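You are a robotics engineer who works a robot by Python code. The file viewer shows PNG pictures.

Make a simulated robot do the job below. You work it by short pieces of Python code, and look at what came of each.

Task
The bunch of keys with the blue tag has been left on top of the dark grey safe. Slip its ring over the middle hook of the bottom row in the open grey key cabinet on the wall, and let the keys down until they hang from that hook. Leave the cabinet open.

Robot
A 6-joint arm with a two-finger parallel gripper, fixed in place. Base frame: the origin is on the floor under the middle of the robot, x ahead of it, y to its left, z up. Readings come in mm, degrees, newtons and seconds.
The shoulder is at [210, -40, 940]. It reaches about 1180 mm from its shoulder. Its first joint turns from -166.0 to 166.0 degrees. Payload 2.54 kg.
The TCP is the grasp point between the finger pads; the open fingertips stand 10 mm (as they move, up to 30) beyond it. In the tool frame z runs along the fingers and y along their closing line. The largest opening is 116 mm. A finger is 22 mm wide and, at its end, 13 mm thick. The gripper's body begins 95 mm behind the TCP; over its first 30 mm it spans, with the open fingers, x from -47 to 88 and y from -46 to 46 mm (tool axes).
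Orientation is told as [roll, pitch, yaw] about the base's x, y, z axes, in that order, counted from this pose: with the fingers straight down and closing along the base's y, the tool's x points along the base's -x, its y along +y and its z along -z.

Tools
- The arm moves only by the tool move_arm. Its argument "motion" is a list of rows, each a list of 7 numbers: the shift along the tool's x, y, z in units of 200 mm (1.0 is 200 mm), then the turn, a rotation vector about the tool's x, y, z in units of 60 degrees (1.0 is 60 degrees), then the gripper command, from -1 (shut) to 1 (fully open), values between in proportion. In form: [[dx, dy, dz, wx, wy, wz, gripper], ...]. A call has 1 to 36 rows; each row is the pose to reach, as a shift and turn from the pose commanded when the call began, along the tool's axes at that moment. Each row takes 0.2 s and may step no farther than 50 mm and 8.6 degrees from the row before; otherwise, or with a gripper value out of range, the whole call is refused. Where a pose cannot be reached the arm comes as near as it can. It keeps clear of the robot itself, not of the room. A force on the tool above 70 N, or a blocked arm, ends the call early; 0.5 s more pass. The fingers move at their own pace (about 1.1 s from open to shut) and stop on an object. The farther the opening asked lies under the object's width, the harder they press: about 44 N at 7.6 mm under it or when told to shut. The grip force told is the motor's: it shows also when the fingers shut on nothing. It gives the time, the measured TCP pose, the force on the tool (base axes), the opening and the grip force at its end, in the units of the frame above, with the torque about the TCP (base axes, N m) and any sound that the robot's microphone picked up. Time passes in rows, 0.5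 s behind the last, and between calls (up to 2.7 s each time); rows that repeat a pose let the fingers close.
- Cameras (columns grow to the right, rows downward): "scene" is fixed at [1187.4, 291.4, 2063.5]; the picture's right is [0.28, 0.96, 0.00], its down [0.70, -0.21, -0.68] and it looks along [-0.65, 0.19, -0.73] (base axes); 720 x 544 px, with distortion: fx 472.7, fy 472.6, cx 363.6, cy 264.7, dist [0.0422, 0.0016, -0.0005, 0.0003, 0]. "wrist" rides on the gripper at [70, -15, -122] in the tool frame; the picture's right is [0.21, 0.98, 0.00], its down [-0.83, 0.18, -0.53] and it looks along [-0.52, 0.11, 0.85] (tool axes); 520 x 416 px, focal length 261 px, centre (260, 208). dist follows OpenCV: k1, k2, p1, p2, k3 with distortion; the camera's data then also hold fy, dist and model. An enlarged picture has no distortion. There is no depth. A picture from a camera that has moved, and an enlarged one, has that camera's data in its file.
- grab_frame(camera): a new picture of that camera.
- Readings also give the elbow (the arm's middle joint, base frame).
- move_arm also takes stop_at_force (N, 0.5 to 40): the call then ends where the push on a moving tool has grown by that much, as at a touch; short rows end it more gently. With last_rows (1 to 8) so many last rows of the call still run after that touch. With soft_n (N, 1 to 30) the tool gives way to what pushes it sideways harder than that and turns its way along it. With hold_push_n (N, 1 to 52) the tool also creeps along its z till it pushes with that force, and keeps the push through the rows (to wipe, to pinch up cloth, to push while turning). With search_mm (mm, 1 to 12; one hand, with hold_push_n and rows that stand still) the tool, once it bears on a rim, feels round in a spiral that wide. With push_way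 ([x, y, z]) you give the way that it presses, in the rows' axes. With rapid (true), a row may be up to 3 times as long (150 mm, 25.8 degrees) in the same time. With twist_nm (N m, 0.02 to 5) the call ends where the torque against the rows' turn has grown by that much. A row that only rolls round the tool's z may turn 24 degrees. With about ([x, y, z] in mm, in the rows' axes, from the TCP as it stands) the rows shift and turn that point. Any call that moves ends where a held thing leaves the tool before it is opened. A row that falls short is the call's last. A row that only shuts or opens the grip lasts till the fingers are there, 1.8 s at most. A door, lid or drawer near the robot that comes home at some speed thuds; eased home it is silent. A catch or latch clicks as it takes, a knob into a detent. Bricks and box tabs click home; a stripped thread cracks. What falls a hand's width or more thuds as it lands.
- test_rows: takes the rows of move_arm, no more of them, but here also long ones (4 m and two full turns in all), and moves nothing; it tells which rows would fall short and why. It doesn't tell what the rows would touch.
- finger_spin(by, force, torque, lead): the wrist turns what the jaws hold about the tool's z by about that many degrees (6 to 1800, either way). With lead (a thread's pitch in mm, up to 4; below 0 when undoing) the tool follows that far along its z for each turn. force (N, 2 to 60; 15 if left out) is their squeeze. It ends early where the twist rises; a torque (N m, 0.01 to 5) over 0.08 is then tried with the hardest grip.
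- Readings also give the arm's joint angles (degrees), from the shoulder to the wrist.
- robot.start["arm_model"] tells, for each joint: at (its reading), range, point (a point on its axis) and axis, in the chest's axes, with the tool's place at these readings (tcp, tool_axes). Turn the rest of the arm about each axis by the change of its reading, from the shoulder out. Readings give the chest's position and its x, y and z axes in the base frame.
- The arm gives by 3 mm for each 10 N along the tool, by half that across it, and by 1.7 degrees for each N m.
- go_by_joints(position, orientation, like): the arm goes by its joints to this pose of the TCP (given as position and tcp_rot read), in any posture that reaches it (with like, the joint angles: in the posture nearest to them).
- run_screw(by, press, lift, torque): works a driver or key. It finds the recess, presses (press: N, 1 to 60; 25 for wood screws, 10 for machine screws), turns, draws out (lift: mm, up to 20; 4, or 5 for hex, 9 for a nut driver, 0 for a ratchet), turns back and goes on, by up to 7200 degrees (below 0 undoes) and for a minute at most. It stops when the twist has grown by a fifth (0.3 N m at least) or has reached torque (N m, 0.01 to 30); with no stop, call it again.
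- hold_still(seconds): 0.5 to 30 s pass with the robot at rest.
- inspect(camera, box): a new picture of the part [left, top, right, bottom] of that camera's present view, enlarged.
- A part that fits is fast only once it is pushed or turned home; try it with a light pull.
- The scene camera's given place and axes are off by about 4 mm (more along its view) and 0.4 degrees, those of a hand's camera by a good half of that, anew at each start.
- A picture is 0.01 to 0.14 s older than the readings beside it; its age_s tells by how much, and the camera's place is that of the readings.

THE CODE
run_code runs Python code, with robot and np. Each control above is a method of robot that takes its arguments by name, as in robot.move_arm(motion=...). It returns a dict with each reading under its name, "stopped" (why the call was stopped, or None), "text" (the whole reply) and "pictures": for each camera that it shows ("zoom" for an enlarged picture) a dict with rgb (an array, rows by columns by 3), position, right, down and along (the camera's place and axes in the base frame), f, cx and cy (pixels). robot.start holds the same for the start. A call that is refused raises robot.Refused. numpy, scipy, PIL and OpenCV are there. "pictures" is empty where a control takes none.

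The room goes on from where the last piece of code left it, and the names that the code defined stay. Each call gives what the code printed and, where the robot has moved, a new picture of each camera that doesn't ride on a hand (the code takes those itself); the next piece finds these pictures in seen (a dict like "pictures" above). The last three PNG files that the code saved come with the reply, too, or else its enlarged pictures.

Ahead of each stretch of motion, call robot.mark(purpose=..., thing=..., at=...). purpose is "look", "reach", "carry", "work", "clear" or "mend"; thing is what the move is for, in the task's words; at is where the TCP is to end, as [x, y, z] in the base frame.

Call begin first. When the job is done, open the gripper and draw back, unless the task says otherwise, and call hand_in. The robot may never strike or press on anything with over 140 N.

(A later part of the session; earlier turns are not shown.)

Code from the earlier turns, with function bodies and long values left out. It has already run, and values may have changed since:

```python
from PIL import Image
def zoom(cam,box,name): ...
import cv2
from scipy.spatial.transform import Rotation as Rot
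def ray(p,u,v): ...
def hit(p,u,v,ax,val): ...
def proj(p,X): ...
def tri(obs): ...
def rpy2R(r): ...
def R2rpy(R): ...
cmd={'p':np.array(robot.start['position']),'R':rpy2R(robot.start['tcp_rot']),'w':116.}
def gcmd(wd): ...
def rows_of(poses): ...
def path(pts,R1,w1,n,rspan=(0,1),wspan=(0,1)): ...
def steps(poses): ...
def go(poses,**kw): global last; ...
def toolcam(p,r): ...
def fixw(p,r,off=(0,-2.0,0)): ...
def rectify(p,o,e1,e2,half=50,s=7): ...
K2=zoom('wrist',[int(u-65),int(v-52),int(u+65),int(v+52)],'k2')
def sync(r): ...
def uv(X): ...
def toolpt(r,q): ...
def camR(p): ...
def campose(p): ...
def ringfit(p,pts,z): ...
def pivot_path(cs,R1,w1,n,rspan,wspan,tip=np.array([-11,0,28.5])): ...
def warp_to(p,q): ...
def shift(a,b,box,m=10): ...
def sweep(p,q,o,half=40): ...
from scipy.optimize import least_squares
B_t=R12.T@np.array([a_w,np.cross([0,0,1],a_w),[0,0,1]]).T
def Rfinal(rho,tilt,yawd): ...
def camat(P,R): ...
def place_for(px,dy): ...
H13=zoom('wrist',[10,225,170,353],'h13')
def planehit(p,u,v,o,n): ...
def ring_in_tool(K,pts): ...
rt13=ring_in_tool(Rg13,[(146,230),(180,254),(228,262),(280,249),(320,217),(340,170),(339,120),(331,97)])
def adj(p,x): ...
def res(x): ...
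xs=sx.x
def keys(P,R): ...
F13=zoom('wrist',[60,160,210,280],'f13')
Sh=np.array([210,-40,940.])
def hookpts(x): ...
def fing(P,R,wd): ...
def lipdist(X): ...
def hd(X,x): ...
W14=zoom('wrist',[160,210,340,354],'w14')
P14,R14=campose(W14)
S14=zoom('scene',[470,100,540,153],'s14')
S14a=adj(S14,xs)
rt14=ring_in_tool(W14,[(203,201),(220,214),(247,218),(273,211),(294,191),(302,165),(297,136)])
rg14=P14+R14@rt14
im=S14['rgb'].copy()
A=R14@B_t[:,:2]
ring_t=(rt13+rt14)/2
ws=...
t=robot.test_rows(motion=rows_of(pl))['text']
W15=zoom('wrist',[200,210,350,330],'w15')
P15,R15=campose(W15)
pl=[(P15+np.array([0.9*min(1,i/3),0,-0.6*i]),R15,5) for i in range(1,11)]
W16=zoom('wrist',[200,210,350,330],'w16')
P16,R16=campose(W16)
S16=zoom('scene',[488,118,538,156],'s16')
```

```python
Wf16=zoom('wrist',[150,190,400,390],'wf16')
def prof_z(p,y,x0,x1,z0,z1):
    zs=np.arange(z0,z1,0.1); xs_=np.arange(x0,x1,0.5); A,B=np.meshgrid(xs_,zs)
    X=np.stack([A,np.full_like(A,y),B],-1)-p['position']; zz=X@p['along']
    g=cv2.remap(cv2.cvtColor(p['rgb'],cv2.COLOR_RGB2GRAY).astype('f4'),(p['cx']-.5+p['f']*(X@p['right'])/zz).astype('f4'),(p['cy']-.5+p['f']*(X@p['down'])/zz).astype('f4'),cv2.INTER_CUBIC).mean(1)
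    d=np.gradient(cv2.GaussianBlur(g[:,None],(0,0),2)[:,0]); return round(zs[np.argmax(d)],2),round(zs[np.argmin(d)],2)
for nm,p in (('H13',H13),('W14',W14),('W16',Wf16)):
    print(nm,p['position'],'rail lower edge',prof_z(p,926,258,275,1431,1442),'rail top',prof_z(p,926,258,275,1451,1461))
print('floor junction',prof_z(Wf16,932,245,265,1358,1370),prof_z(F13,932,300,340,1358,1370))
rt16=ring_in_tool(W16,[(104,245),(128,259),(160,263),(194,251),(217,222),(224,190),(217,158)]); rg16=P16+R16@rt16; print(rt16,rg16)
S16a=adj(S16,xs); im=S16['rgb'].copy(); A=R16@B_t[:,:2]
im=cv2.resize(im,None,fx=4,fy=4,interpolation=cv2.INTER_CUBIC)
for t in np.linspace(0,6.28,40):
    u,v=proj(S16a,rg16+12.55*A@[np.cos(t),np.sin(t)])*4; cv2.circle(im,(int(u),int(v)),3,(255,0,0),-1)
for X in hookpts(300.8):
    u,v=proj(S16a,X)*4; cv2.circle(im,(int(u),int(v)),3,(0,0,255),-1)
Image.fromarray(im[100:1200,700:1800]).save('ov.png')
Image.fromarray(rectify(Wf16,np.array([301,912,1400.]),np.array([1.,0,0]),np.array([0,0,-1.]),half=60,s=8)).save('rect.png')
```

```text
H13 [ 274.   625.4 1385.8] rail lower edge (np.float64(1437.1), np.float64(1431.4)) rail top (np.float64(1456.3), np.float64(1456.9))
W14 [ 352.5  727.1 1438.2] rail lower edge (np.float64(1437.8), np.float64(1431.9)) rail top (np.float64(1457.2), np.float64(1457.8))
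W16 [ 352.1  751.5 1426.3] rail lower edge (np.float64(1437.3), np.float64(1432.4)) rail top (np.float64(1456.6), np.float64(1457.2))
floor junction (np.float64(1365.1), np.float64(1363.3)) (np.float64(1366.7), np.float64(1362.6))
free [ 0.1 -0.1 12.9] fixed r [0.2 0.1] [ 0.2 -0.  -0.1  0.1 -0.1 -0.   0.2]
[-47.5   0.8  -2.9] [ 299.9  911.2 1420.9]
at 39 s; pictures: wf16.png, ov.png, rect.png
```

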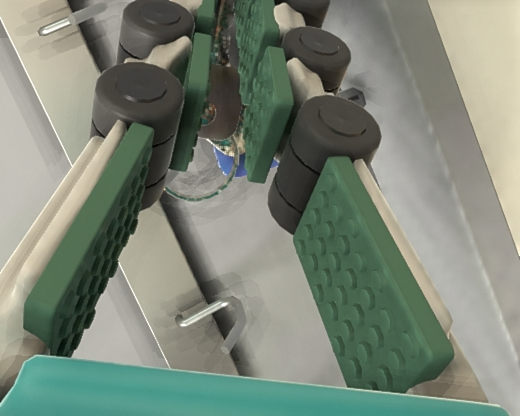

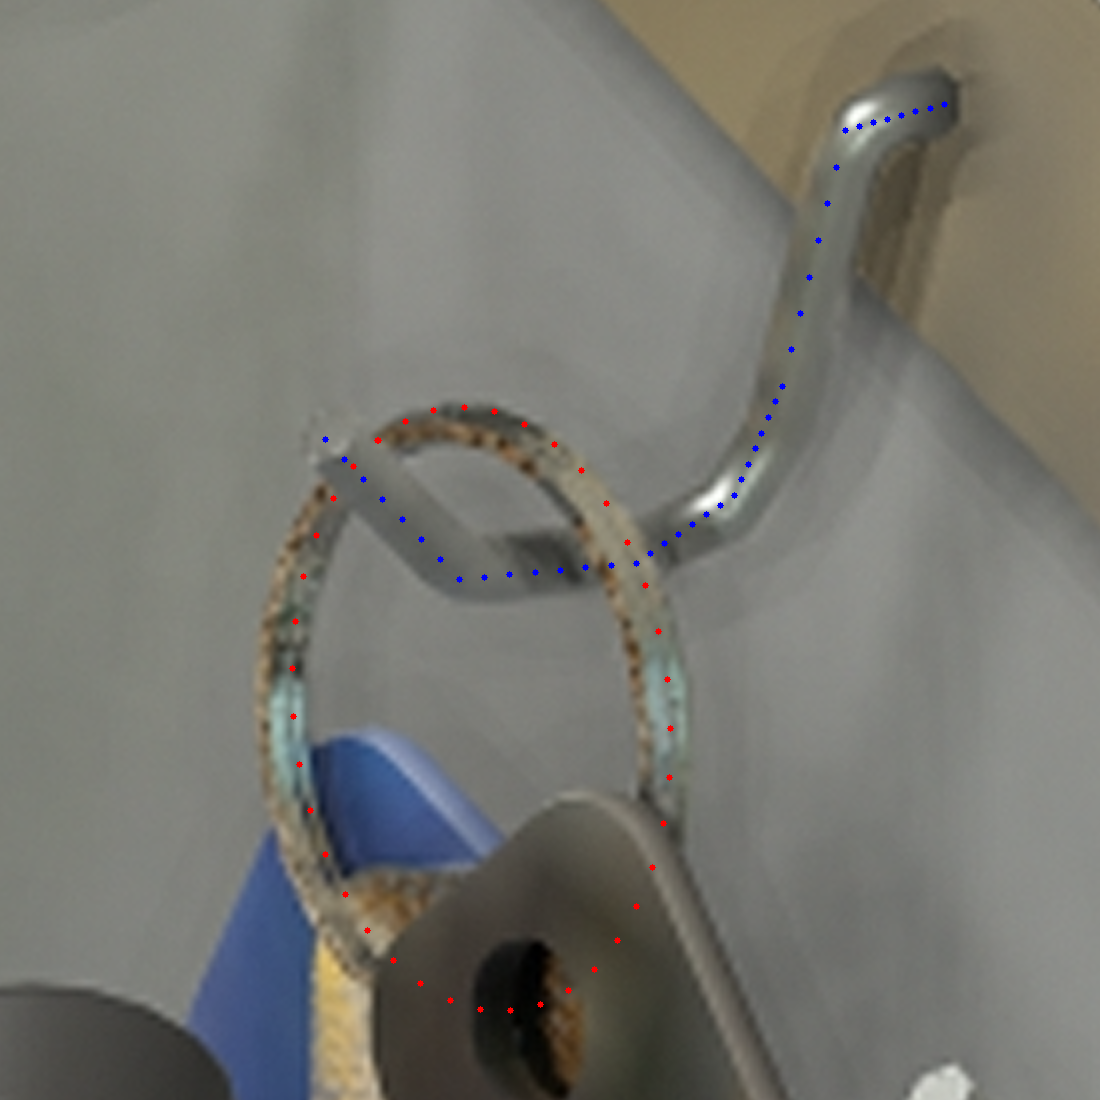

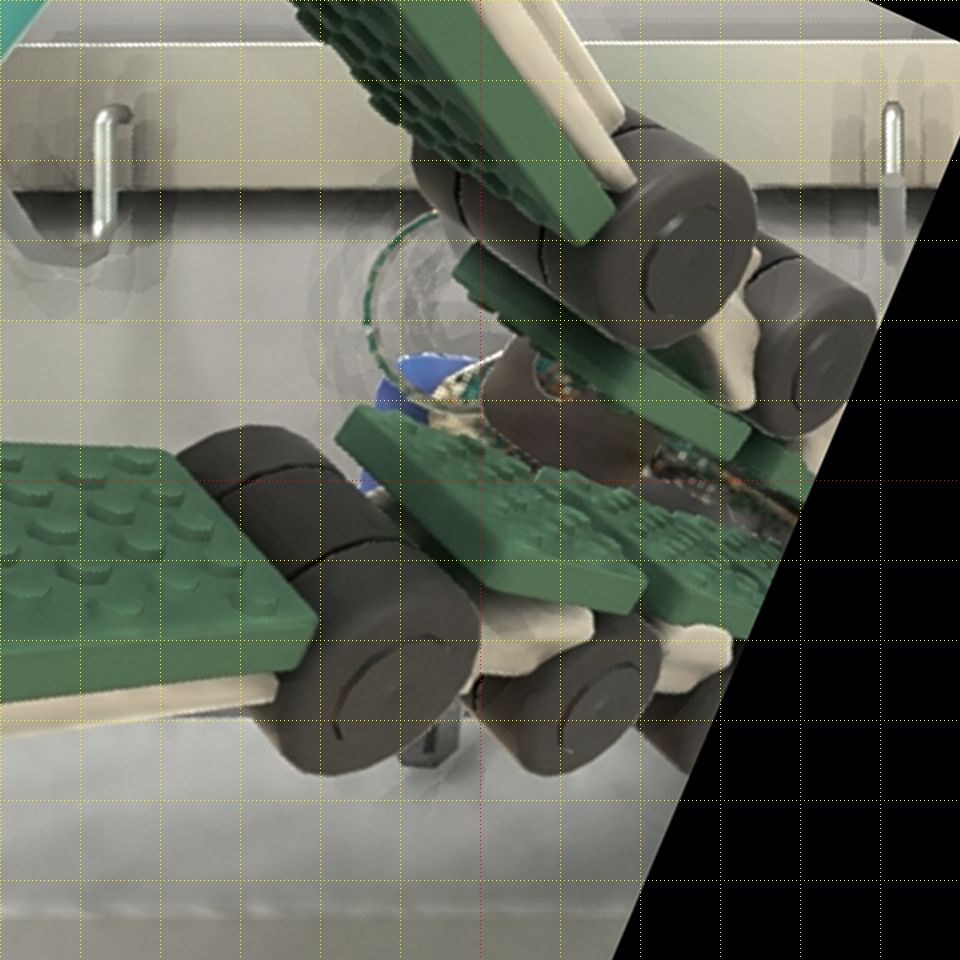

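```python
FL=1363.8
def lipdist(X):
    dy=np.maximum(878-X[:,1],0); dz=np.maximum(X[:,2]-FL,1351-X[:,2]); return np.where((dy==0),dz,np.hypot(dy,np.maximum(dz,0))).min()
def tipcorners(c,Bw):   # Bw: columns a,b,n in the world
    out=[]
    for ang,h in((0,2.4),(31,0),(62,-2.4)):
        e=np.array([-np.cos(np.radians(ang)),np.sin(np.radians(ang)),0]); f=np.array([-e[1],e[0],0])
        for s1 in(-4.3,4.3):
            for s2 in(-1.2,1.2): out.append(c+Bw@(57*e+s1*f+[0,0,h+s2]))
    return np.array(out)
ring_t=(ring_t+rt16)/2
print('now lowest tip',tipcorners(P16+R16@ring_t,R16@B_t)[:,2].min())
cmd['p'],cmd['R']=P16.copy(),R16
for rho,tau,yw in((56,17,12),(56,12,15),(52,8,10),(52,6,8),(52,5,8)):
    R=Rfinal(rho,tau,yw); c=np.array([296.5,909.8-12*np.sin(np.radians(tau)),1420.9]); c[2]+=FL+0.3-tipcorners(c,R@B_t)[:,2].min(); P=c-R@ring_t
    F_=fing(P,R,14.5)
    print(rho,tau,yw,c,round(np.linalg.norm(P-245*R[:,2]-Sh)),'floor',round(lipdist(F_),1),'h4',round(hd(F_,353.6),1),robot.test_rows(motion=rows_of([(P,R,5)]))['text'][:110])
```

```text
now lowest tip 1363.6486878717024
56 17 12 [ 296.5  906.3 1419.8] 949 floor 7.4 h4 8.0 would fall short: row 1 (row 1: the arm is stretched; short by 6.0 mm and 10.0 degrees; no clear posture reach
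56 12 15 [ 296.5  907.3 1420.7] 932 floor 6.5 h4 6.5 would fall short: row 1 (row 1: the arm is stretched; short by 2.0 mm and 6.0 degrees; no clear posture reache
52 8 10 [ 296.5  908.1 1420.9] 924 floor 2.6 h4 11.2 every row is in reach
52 6 8 [ 296.5  908.5 1421. ] 919 floor 2.2 h4 12.5 every row is in reach
52 5 8 [ 296.5  908.8 1421.1] 915 floor 2.0 h4 12.5 every row is in reach
at 39 s; pictures: scene
```

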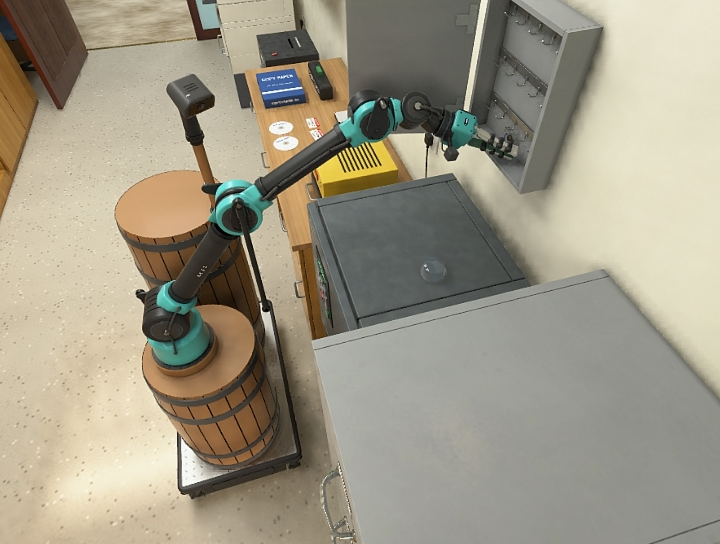

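```python
Rr=Rfinal(52.5,3,7); c=np.array([296.8,909.8,1420.9]); c[2]+=FL+0.2-tipcorners(c,Rr@B_t)[:,2].min(); Pr=c-Rr@ring_t; print(c,np.linalg.norm(Pr-245*Rr[:,2]-Sh))
cmd['p'],cmd['R']=P16.copy(),R16
c16=P16+R16@ring_t
pl=pivot_path([(c16+c)/2+[0,0,0.6],c],Rr,5,3,(0,1),(0,1),ring_t)
bw=(Rr@B_t)[:,1]
pl+=[(Pr,Rr,5),(Pr-0.8*bw,Rr,14.5),(Pr-0.8*bw,Rr,14.5),(Pr-0.8*bw,Rr,14.5)]
robot.mark(purpose='carry',thing='bunch of keys, let down on the middle hook',at=[float(x) for x in Pr])
r17=go(pl)
W17=zoom('wrist',[200,190,375,330],'w17')
P17,R17=campose(W17); print(P17,R2rpy(R17),'ring by grip',P17+R17@ring_t)
S17=zoom('scene',[488,118,538,156],'s17')
```

```text
[ 296.8  909.8 1421. ] 909.2255128094037
t: 40.2
position: [334.1, 885.2, 1397.8]
tcp_rot: [-64.0, -27.7, 144.1]
force: [-0.1, -0.8, -0.8]
mean force: [-0.18, 0.43, 0.22]
wrist_torque: [0.0, 0.02, 0.01]
gripper_width: 14.5
grip_force: 0.1
joint angles: [-87.2, 39.2, 0.0, 57.8, -39.2, 30.1, -16.4]
elbow: [222.8, 239.1, 1286.8]
joints allow a turn about the tool's z of: [190.0, -150.0]
chest position: [210.2, 1.2, 939.0]
chest axes: [[1.0, 0.0, -0.0005], [0.0, 1.0, -0.002], [0.0005, 0.002, 1.0]]
[ 333.1  886.9 1398.5] [-63.9 -27.6 144.3] ring by grip [ 297.5  909.  1421. ]
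at 40 s; pictures: scene, w17.png, s17.png
```

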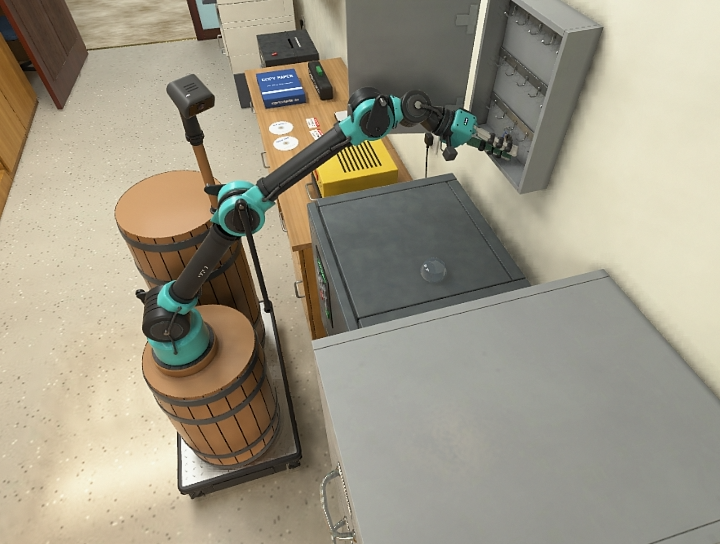

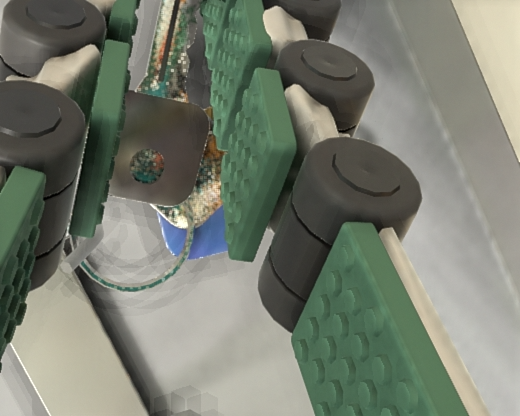

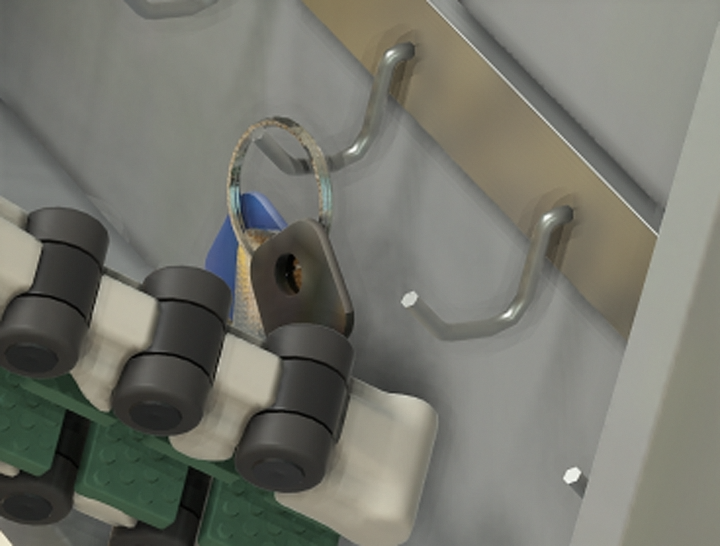

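```python
def Bframe(gam,tau,yawd):   # columns u,v,n of the bunch
    u_=np.array([-np.sin(np.radians(gam)),0,np.cos(np.radians(gam))]); n_=np.array([0,-1.,0])
    return Rot.from_euler('z',yawd,degrees=True).as_matrix()@Rot.from_euler('x',-tau,degrees=True).as_matrix()@np.array([u_,np.cross(n_,u_),n_]).T
def Rtool(Bw,th):
    c_,s_=np.cos(np.radians(th)),np.sin(np.radians(th)); u_,v_,n_=Bw.T
    return np.array([-c_*u_+s_*n_,v_,-(c_*n_+s_*u_)]).T
cmd['p'],cmd['R']=P17.copy(),R17
nw=(R17@B_t)[:,2]
out1=[(P17+d*nw+[0,0,0.04*d],R17,14.5) for d in (3,8,15,24)]
save=dict(cmd); cmd['p'],cmd['R']=out1[-1][0],R17
Rl=Rtool(Bframe(15,0,0),14); tp=np.array([0,0,27.])
out2=pivot_path([cmd['p']+R17@tp+[-12,-20,8],np.array([306,858,1403.])],Rl,58,7,(0.05,1),(0.35,1),tp); print(steps(out2))
cmd.update(save)
pl=out1+out2
for p,R,wd in pl:
    F_=fing(p,R,wd); print(p+R@tp,round(wd),'floor',round(lipdist(F_),1),'hooks',[round(hd(F_,x),1) for x in(247.6,300.8,353.6)],'ymax',round(F_[:,1].max(),1),p-245*R[:,2])
t=robot.test_rows(motion=rows_of(pl))['text']; print(t)
```

```text
(np.float64(8.942336077454721), np.float64(8.571947481663917))
[ 343.1  906.9 1388.3] 14 floor 2.4 hooks [np.float64(72.9), np.float64(34.9), np.float64(13.1)] ymax 916.0 [ 245.7  676.1 1494.4]
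[ 343.7  901.9 1388.8] 14 floor 2.8 hooks [np.float64(75.9), np.float64(37.6), np.float64(14.9)] ymax 911.1 [ 246.3  671.2 1494.9]
[ 344.5  895.  1389.4] 14 floor 3.5 hooks [np.float64(79.9), np.float64(41.3), np.float64(17.1)] ymax 904.1 [ 247.1  664.2 1495.5]
[ 345.6  886.  1390.3] 14 floor 4.3 hooks [np.float64(84.6), np.float64(46.3), np.float64(20.0)] ymax 895.2 [ 248.2  655.3 1496.4]
[ 343.8  881.7 1391.9] 14 floor 6.7 hooks [np.float64(84.7), np.float64(47.3), np.float64(22.0)] ymax 890.7 [ 249.8  649.4 1497.7]
[ 340.6  874.9 1394.6] 14 floor 12.6 hooks [np.float64(83.1), np.float64(49.6), np.float64(25.9)] ymax 882.9 [ 260.   636.6 1497.9]
[ 335.5  867.7 1397.5] 18 floor 18.8 hooks [np.float64(80.1), np.float64(48.8), np.float64(29.9)] ymax 874.7 [ 271.1  622.3 1495.5]
[ 327.9  862.6 1399.9] 31 floor 22.4 hooks [np.float64(72.3), np.float64(47.9), np.float64(33.0)] ymax 868.6 [ 279.9  610.4 1489.6]
[ 318.9  859.9 1401.4] 43 floor 24.6 hooks [np.float64(62.7), np.float64(48.4), np.float64(36.0)] ymax 865.0 [ 285.3  602.  1481.1]
[ 310.9  858.6 1402.4] 52 floor 26.4 hooks [np.float64(55.4), np.float64(49.7), np.float64(38.2)] ymax 862.9 [ 288.   596.8 1472.4]
[ 306.  858. 1403.] 58 floor 27.7 hooks [np.float64(51.8), np.float64(49.8), np.float64(39.5)] ymax 861.9 [ 289.   594.1 1466.6]
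every row is in reach
at 40 s; pictures: scene
```

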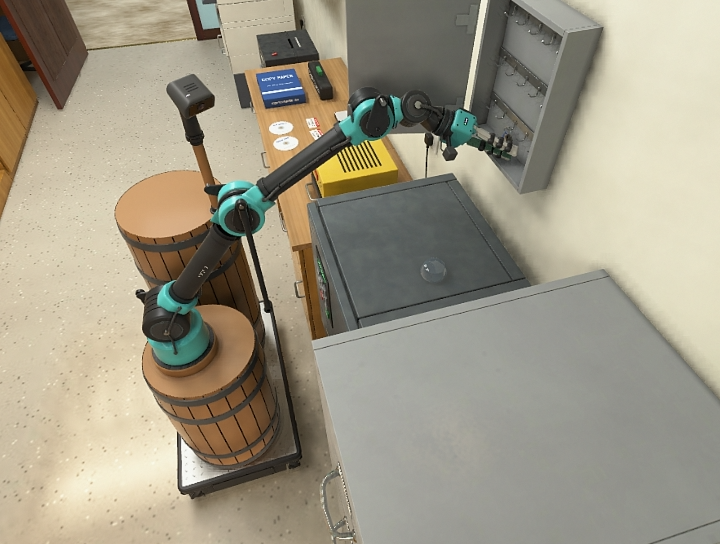

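```python
robot.mark(purpose='clear',thing='bunch of keys on the middle hook',at=[float(x) for x in out1[-1][0]])
r18=go(out1)
W18=zoom('wrist',[185,180,385,340],'w18')
P18,R18=campose(W18)
S18=zoom('scene',[488,118,543,165],'s18')
```

```text
t: 41.4
position: [335.8, 862.9, 1399.4]
tcp_rot: [-63.8, -27.8, 144.4]
force: [0.5, 0.3, 0.7]
wrist_torque: [0.04, -0.01, 0.02]
gripper_width: 14.5
grip_force: 0.0
joint angles: [-86.9, 33.0, 0.0, 62.4, -38.8, 29.8, -16.8]
elbow: [220.8, 202.3, 1310.7]
joints allow a turn about the tool's z of: [190.0, -150.0]
chest position: [210.2, 1.0, 939.0]
chest axes: [[1.0, 0.0001, -0.0005], [-0.0001, 1.0, -0.0017], [0.0005, 0.0017, 1.0]]
at 42 s; pictures: scene, w18.png, s18.png
```

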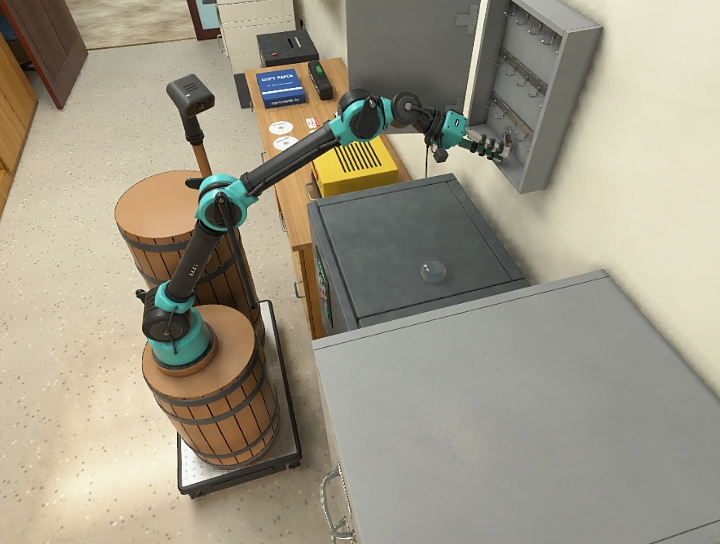

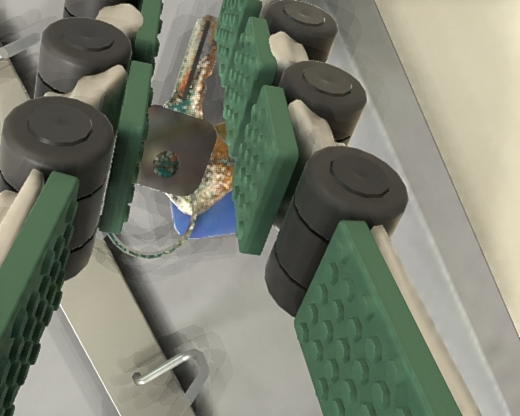

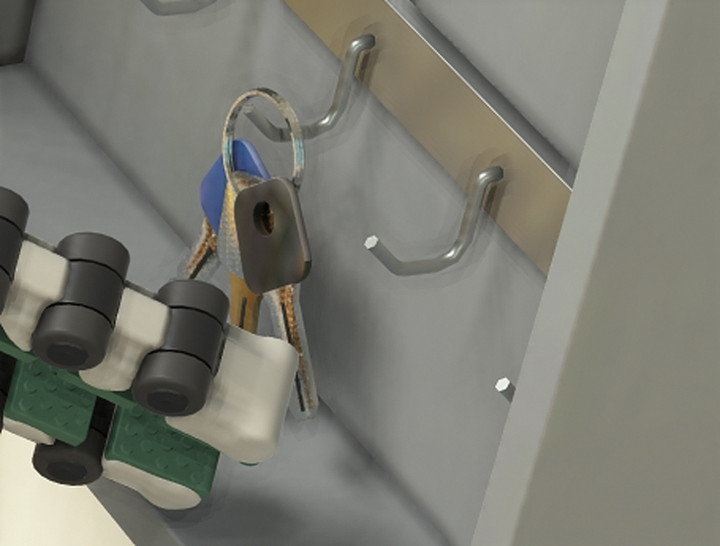

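```python
cmd['p'],cmd['R']=P18.copy(),R18
out2=pivot_path([P18+R18@tp+[-12,-18,8],np.array([306,862,1403.])],Rl,58,8,(0.05,1),(0.35,1),tp); print(steps(out2))
robot.mark(purpose='mend',thing='bunch of keys on the middle hook',at=[float(x) for x in out2[-1][0]])
r19=go(out2)
W19=robot.grab_frame(camera='wrist')['pictures']['wrist']
P19,R19=campose(W19); u,v=proj(W19,[303,910,1400]); print(P19,u,v)
K19=zoom('wrist',[int(u-75),int(v-60),int(u+75),int(v+60)],'k19')
S19=zoom('scene',[488,118,543,165],'s19')
Image.fromarray(rectify(K19,np.array([301,910,1402.]),np.array([1.,0,0]),np.array([0,0,-1.]),half=50,s=9)).save('rect.png')
```

```text
(np.float64(7.425306308224764), np.float64(7.41767029021105))
t: 44.9
position: [304.1, 832.8, 1411.2]
tcp_rot: [-47.2, -69.8, 135.6]
force: [-1.1, -0.3, 0.5]
wrist_torque: [0.0, -0.01, 0.0]
gripper_width: 58.0
grip_force: 0.0
joint angles: [-82.9, 21.2, 0.0, 72.9, 14.6, 13.9, -30.2]
elbow: [230.8, 117.8, 1354.4]
joints allow a turn about the tool's z of: [200.0, -140.0]
chest position: [210.2, 0.8, 939.0]
chest axes: [[1.0, 0.0, -0.0005], [0.0, 1.0, -0.0015], [0.0005, 0.0015, 1.0]]
[ 304.6  834.  1411.8] 263.07181066420327 160.72750913464932
at 45 s; pictures: scene, k19.png, s19.png, rect.png
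```

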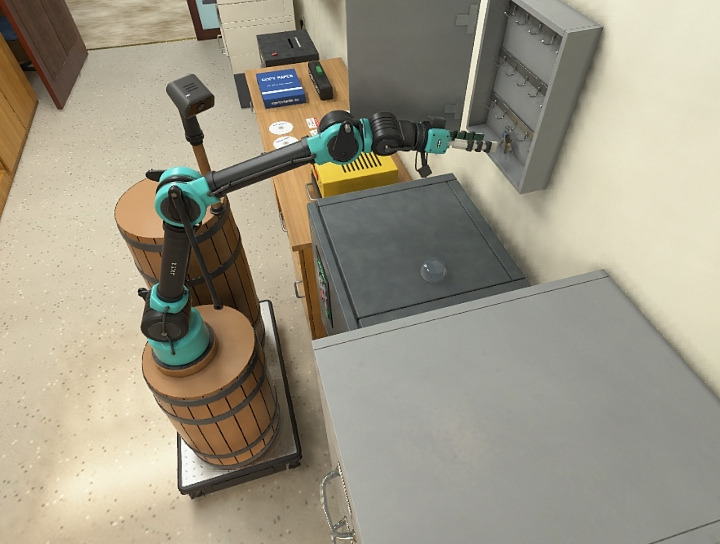

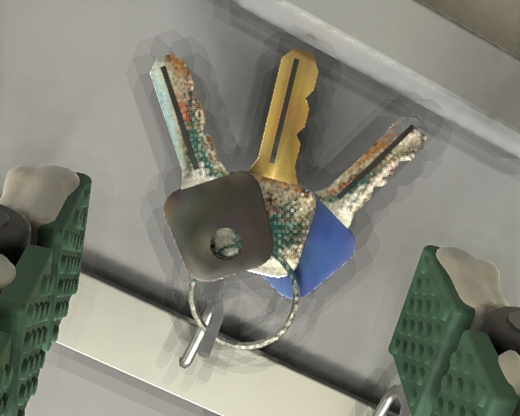

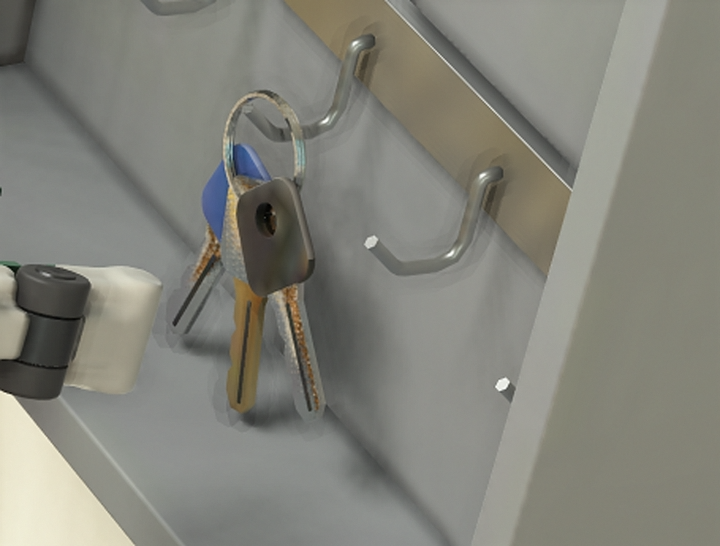

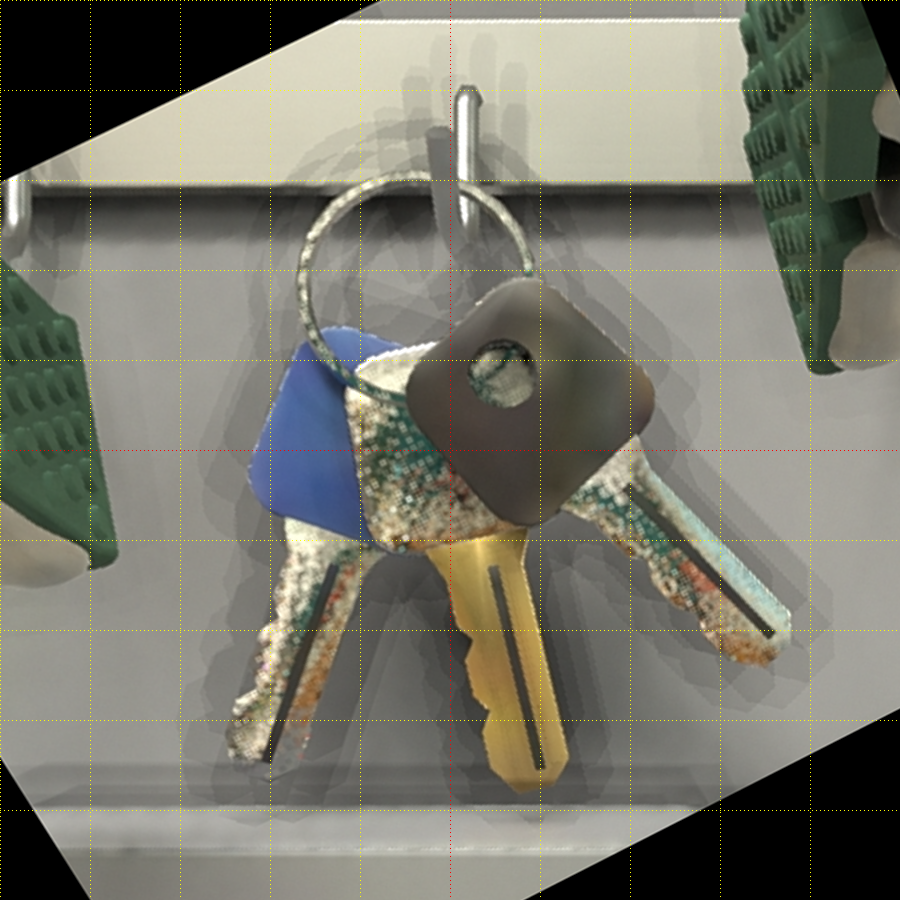

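```python
K19b=zoom('wrist',[int(u-55),int(v-50),int(u+55),int(v+50)],'k19b')
S19b=zoom('scene',[496,120,524,158],'s19b')
S19c=zoom('scene',[502,121,516,134],'s19c')
print(shift(S19['rgb'],warp_to(S19b,S19),(225,170,310,290),6))
```

```text
(np.float32(0.31), np.float32(-0.2), 0.98)
at 45 s; pictures: k19b.png, s19b.png, s19c.png
```

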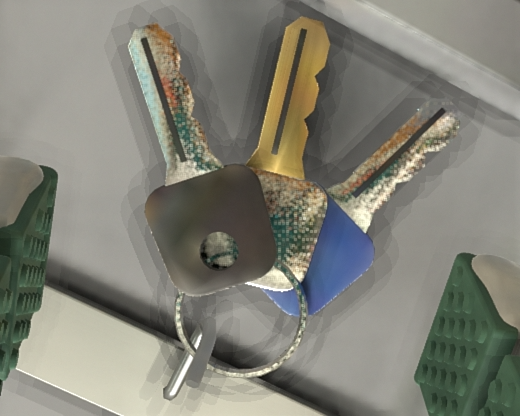

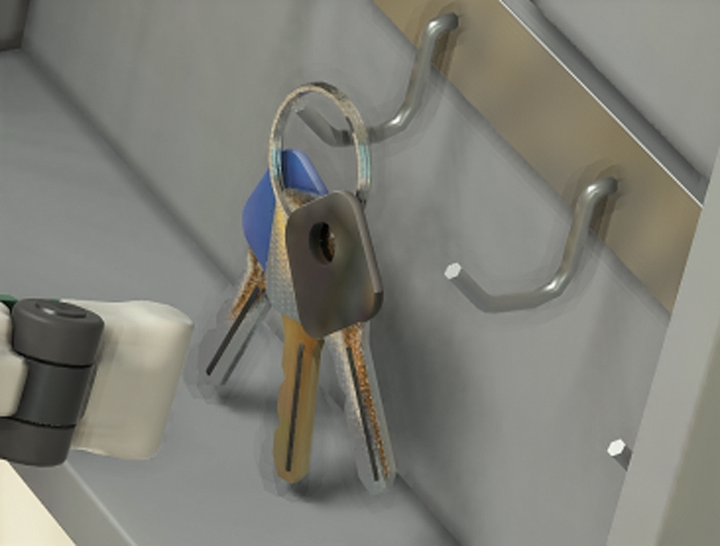

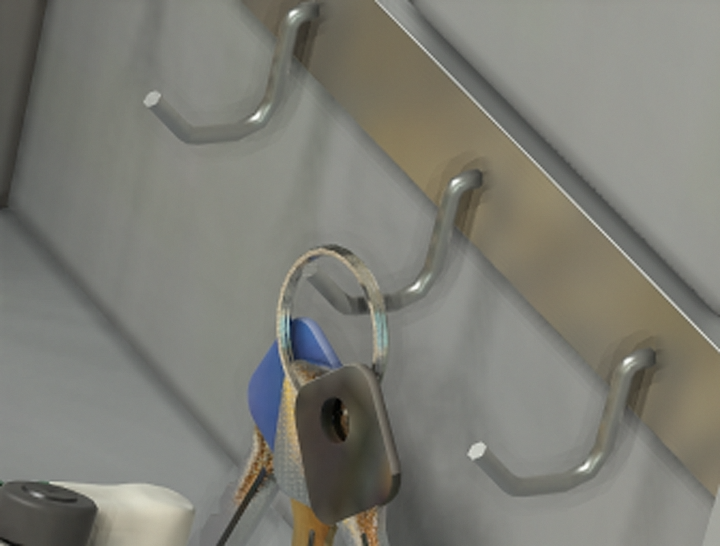

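```python
np.set_printoptions(precision=2,suppress=True)
Sb=adj(S19b,xs)
pts={'Ltip':((377,480),(144,39)),'Lroot':((349,349),(183,161)),'Mtip':((288,470),(303,30)),'Mroot':((302,345),(275,154)),'Rtip':((208,374),(443,110)),'Rroot':((258,288),(355,194)),'hole':((322,242),(218,250)),'ringc':((320,160),(241,314)),'hooktip':((299,111),(198,379)),'hookroot':((450,20),(169,394))}
T={}
for k,(a_,b_) in pts.items():
    T[k],e=tri([(Sb,*a_),(K19b,*b_)]); print(k,T[k],e)
# same features on the table, for the model
mod={'Ltip':hit(K2,117,41,2,1129.6),'Lroot':hit(K2,162,168,2,1129.6),'Mtip':hit(K2,281,34,2,1127.2),'Mroot':hit(K2,258,161,2,1127.2),'Rtip':hit(K2,426,115,2,1124.8),'Rroot':hit(K2,339,207,2,1124.8),'hole':hit(K2,204,264,2,1130.0),'ringc':hit(K2,229,337,2,1126.1)}
e=mod['Mroot']-mod['Mtip']; e/=np.linalg.norm(e); B0=np.array([e,np.cross([0,0,1],e),[0,0,1]]).T
M={k:B0.T@(x-mod['ringc']) for k,x in mod.items()}
print(M); print('middle tip',B0.T@(hit(K2,285,22,2,1127.2)-mod['ringc']))
def fitpose(views,x0):
    def f(x):
        Bw=Bframe(*x[3:6]); o=[]
        for cam,d,wt in views:
            for k,(uu,vv) in d.items():
                c_,r_=ray(cam,uu,vv); o+=list(wt*np.cross(x[:3]+x[6]*Bw@M[k]-c_,r_))
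        return np.r_[o,(x[6]-1)/0.01]
    s=least_squares(f,x0); return s.x,np.abs(s.fun).max()
x19,e=fitpose([(Sb,{k:pts[k][0] for k in M},0.6),(K19b,{k:pts[k][1] for k in M},1)],[297,910,1420,13,0,0,1]); print('centre, gamma, tau, yaw, scale',x19,e)
```

```text
Ltip [ 335.72  908.73 1382.37] [1.18, 1.18]
Lroot [ 319.97  908.13 1398.68] [1.0, 1.0]
Mtip [ 310.32  908.75 1367.89] [1.27, 1.27]
Mroot [ 304.8   909.39 1389.81] [1.0, 1.0]
Rtip [ 279.9   909.15 1368.36] [1.1, 1.1]
Rroot [ 287.04  910.46 1389.8 ] [1.22, 1.22]
hole [ 306.37  907.6  1411.05] [1.28, 1.28]
ringc [ 296.42  910.23 1420.75] [1.01, 1.01]
hooktip [ 299.74  901.35 1434.05] [0.62, 0.62]
hookroot [ 300.31  926.07 1446.74] [0.8, 0.8]
{'Ltip': array([-46.79, -28.49,   3.5 ]), 'Lroot': array([-26.99, -17.11,   3.5 ]), 'Mtip': array([-54.64,  -0.57,   1.1 ]), 'Mroot': array([-31.97,  -0.57,   1.1 ]), 'Rtip': array([-46.71,  28.48,  -1.3 ]), 'Rroot': array([-27.17,  15.73,  -1.3 ]), 'hole': array([-11.88,  -6.9 ,   3.9 ]), 'ringc': array([0., 0., 0.])}
middle tip [-56.83  -0.25   1.1 ]
centre, gamma, tau, yaw, scale [ 296.65  910.72 1420.25   14.03    2.04    4.67    1.  ] 1.0802389160408694
at 45 s; pictures: none, as the robot has not moved
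```

```python
ut,vt=proj(K19,[0,0,0])*0+proj(W19,[296,910,1363])
Tp=zoom('wrist',[int(ut-36),int(vt-29),int(ut+36),int(vt+29)],'tp')
ur,vr=proj(W19,[299,910,1430])
Rp=zoom('wrist',[int(ur-30),int(vr-24),int(ur+30),int(vr+24)],'rp')
print(Tp['position'])
ex,ez=np.array([1.,0,0]),np.array([0,0,-1.])
Image.fromarray(np.hstack([rectify(Tp,np.array([296,909.5,1364.]),ex,ez,half=20,s=18),rectify(Rp,np.array([300,910,1430.]),ex,ez,half=20,s=18)])).save('rect.png')
print('rail lower edge',prof_z(K19,926,265,280,1431,1442))
print('junction',prof_z(K19,932,262,275,1356,1366),prof_z(K19,932,288,300,1356,1366),'front',prof_z(K19,878,275,310,1357,1364),'under',prof_z(K19,878,285,310,1347,1356))
print('earlier view: junction',prof_z(F13,932,300,340,1358,1370),'front',prof_z(F13,878,300,340,1359,1365),'under',prof_z(F13,878,300,340,1347,1356))
```

```text
[ 329.1  698.6 1378.8]
rail lower edge (np.float64(1435.5), np.float64(1432.5))
junction (np.float64(1363.4), np.float64(1360.8)) (np.float64(1363.4), np.float64(1360.8)) front (np.float64(1360.3), np.float64(1361.6)) under (np.float64(1349.6), np.float64(1355.9))
earlier view: junction (np.float64(1366.7), np.float64(1362.6)) front (np.float64(1362.2), np.float64(1363.2)) under (np.float64(1351.4), np.float64(1349.9))
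at 45 s; pictures: tp.png, rp.png, rect.png
```

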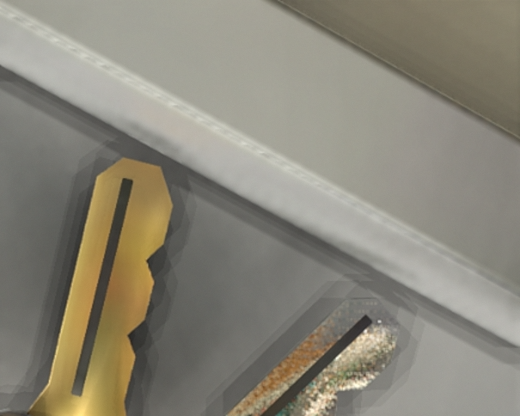

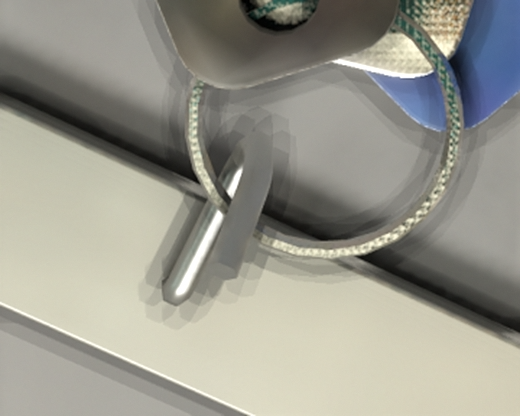

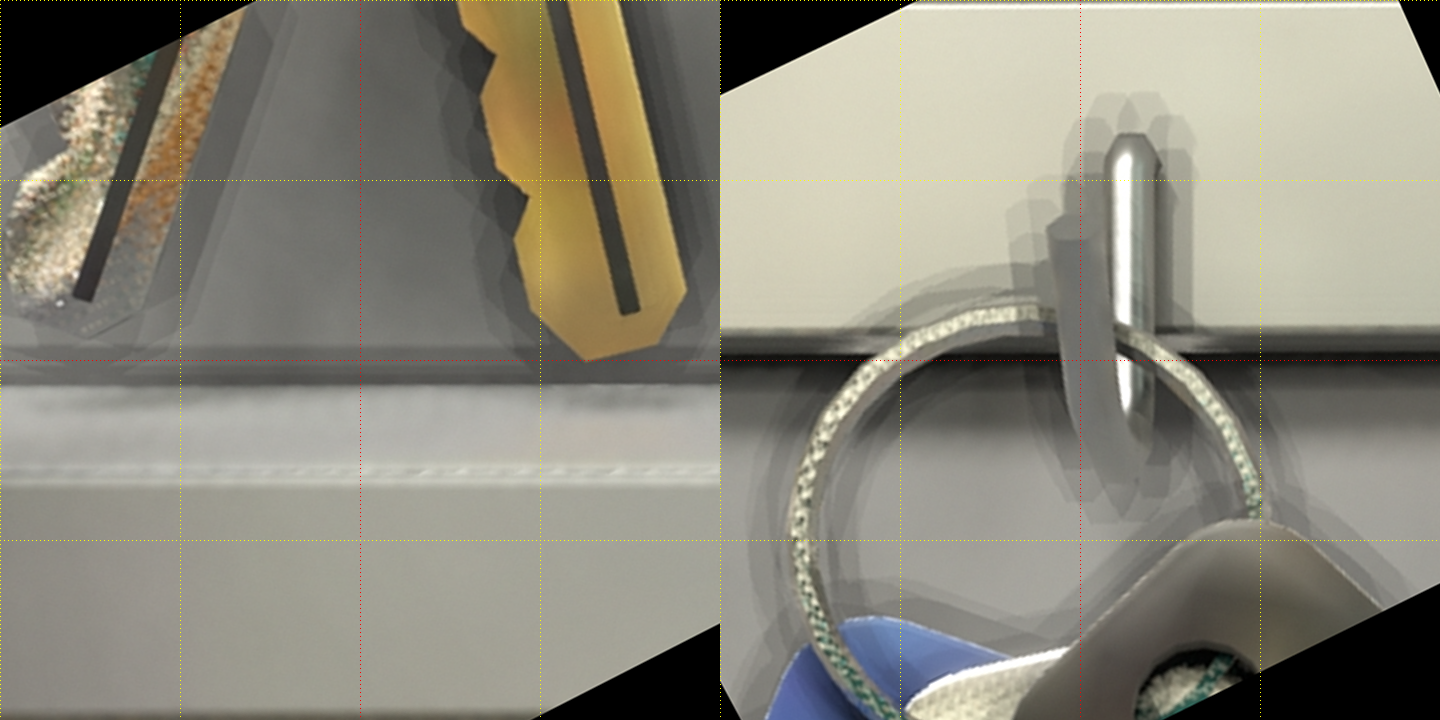

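```python
cmd['p'],cmd['R']=P19.copy(),R19
Rb=Rtool(Bframe(10,0,0),34)
pl=pivot_path([np.array([310,810,1392.]),np.array([320,730,1355.])],Rb,116,9,(0.1,1),(0.15,0.9),tp); print(steps(pl))
for p,R,wd in pl[::2]: print(p,round(wd),round(lipdist(fing(p,R,wd)),1),p-245*R[:,2])
t=robot.test_rows(motion=rows_of(pl))['text']; print(t); assert 'every row' in t
robot.mark(purpose='clear',thing='bunch of keys hanging on the middle hook',at=[float(x) for x in pl[-1][0]])
r20=go(pl)
S20=zoom('scene',[488,118,543,165],'s20')
print('shift since before',shift(S19['rgb'],S20['rgb'],(225,170,310,290),6))
W20=robot.grab_frame(camera='wrist')['pictures']['wrist']; u,v=proj(W20,[301,910,1400]); print(u,v)
K20=zoom('wrist',[max(0,int(u-130)),int(v-104),min(520,int(u+130)),min(416,int(v+104))],'k20')
S20b=zoom('scene',[330,0,640,300],'s20b')
```

```text
(np.float64(19.535974637808852), np.float64(3.3389778273531374))
[ 305.14  825.57 1409.85] 58 33.1 [ 290.04  587.94 1467.54]
[ 307.08  795.64 1403.76] 68 59.1 [ 289.46  562.88 1478.16]
[ 310.52  758.97 1392.66] 91 90.1 [ 289.73  536.14 1492.36]
[ 314.67  726.61 1378.89] 111 121.5 [ 291.76  515.44 1500.98]
[ 317.38  707.62 1369.87] 116 140.8 [ 293.59  504.5  1504.79]
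every row is in reach
t: 47.2
position: [317.5, 705.7, 1368.7]
tcp_rot: [-17.2, -55.0, 104.3]
force: [0.0, -0.1, -0.2]
wrist_torque: [-0.01, -0.03, -0.02]
gripper_width: 116.0
grip_force: 0.0
joint angles: [-81.3, 9.5, 0.0, 71.5, 3.4, 33.3, -15.8]
elbow: [222.3, 33.2, 1379.8]
joints allow a turn about the tool's z of: [190.0, -150.0]
chest position: [210.6, 1.3, 938.5]
chest axes: [[1.0, 0.0, -0.0005], [0.0, 1.0, -0.0011], [0.0005, 0.0011, 1.0]]
shift since before (np.float32(-0.02), np.float32(-0.02), 0.99)
244.38921326405773 232.14645737743325
at 47 s; pictures: scene, s20.png, k20.png, s20b.png
```

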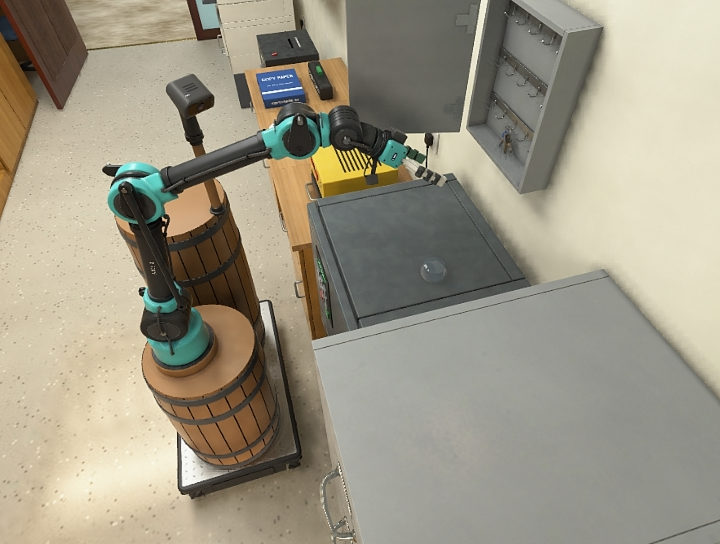

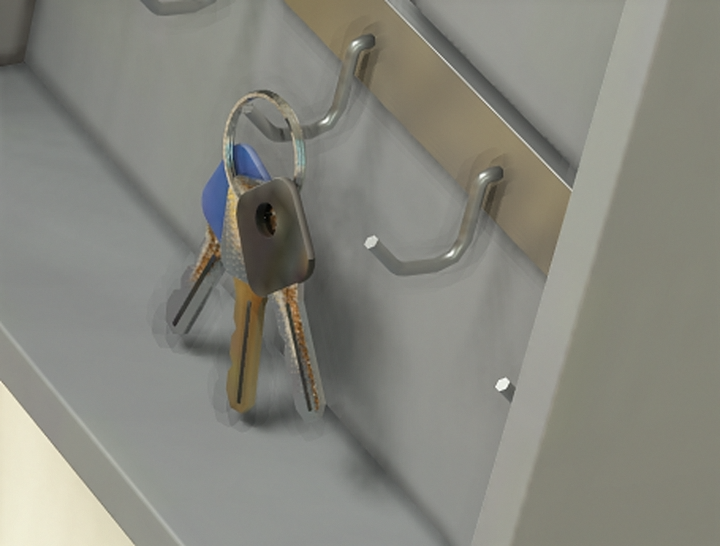

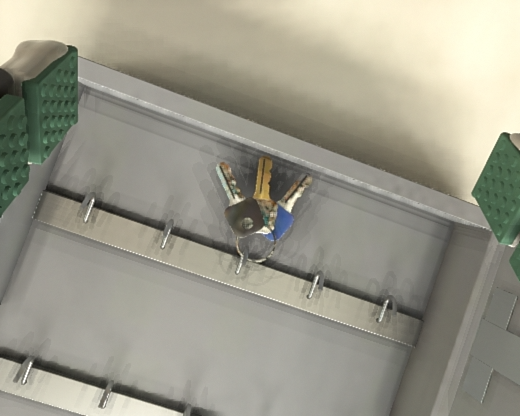

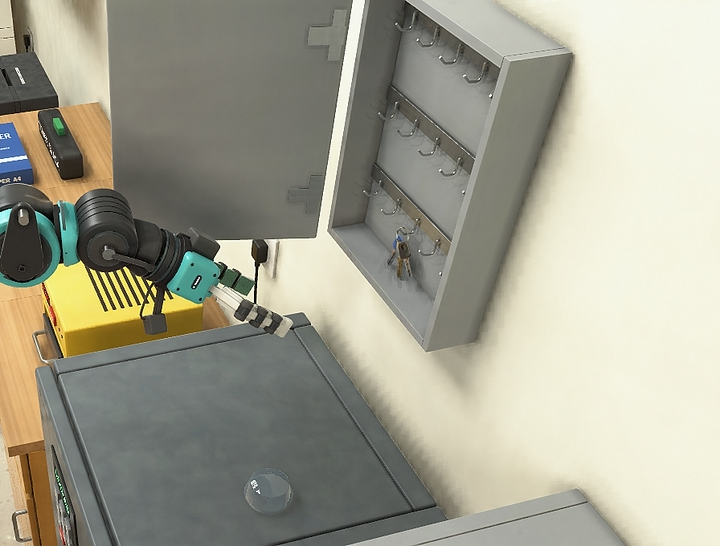

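Request:
hand_in()

```text
Handed in.
```

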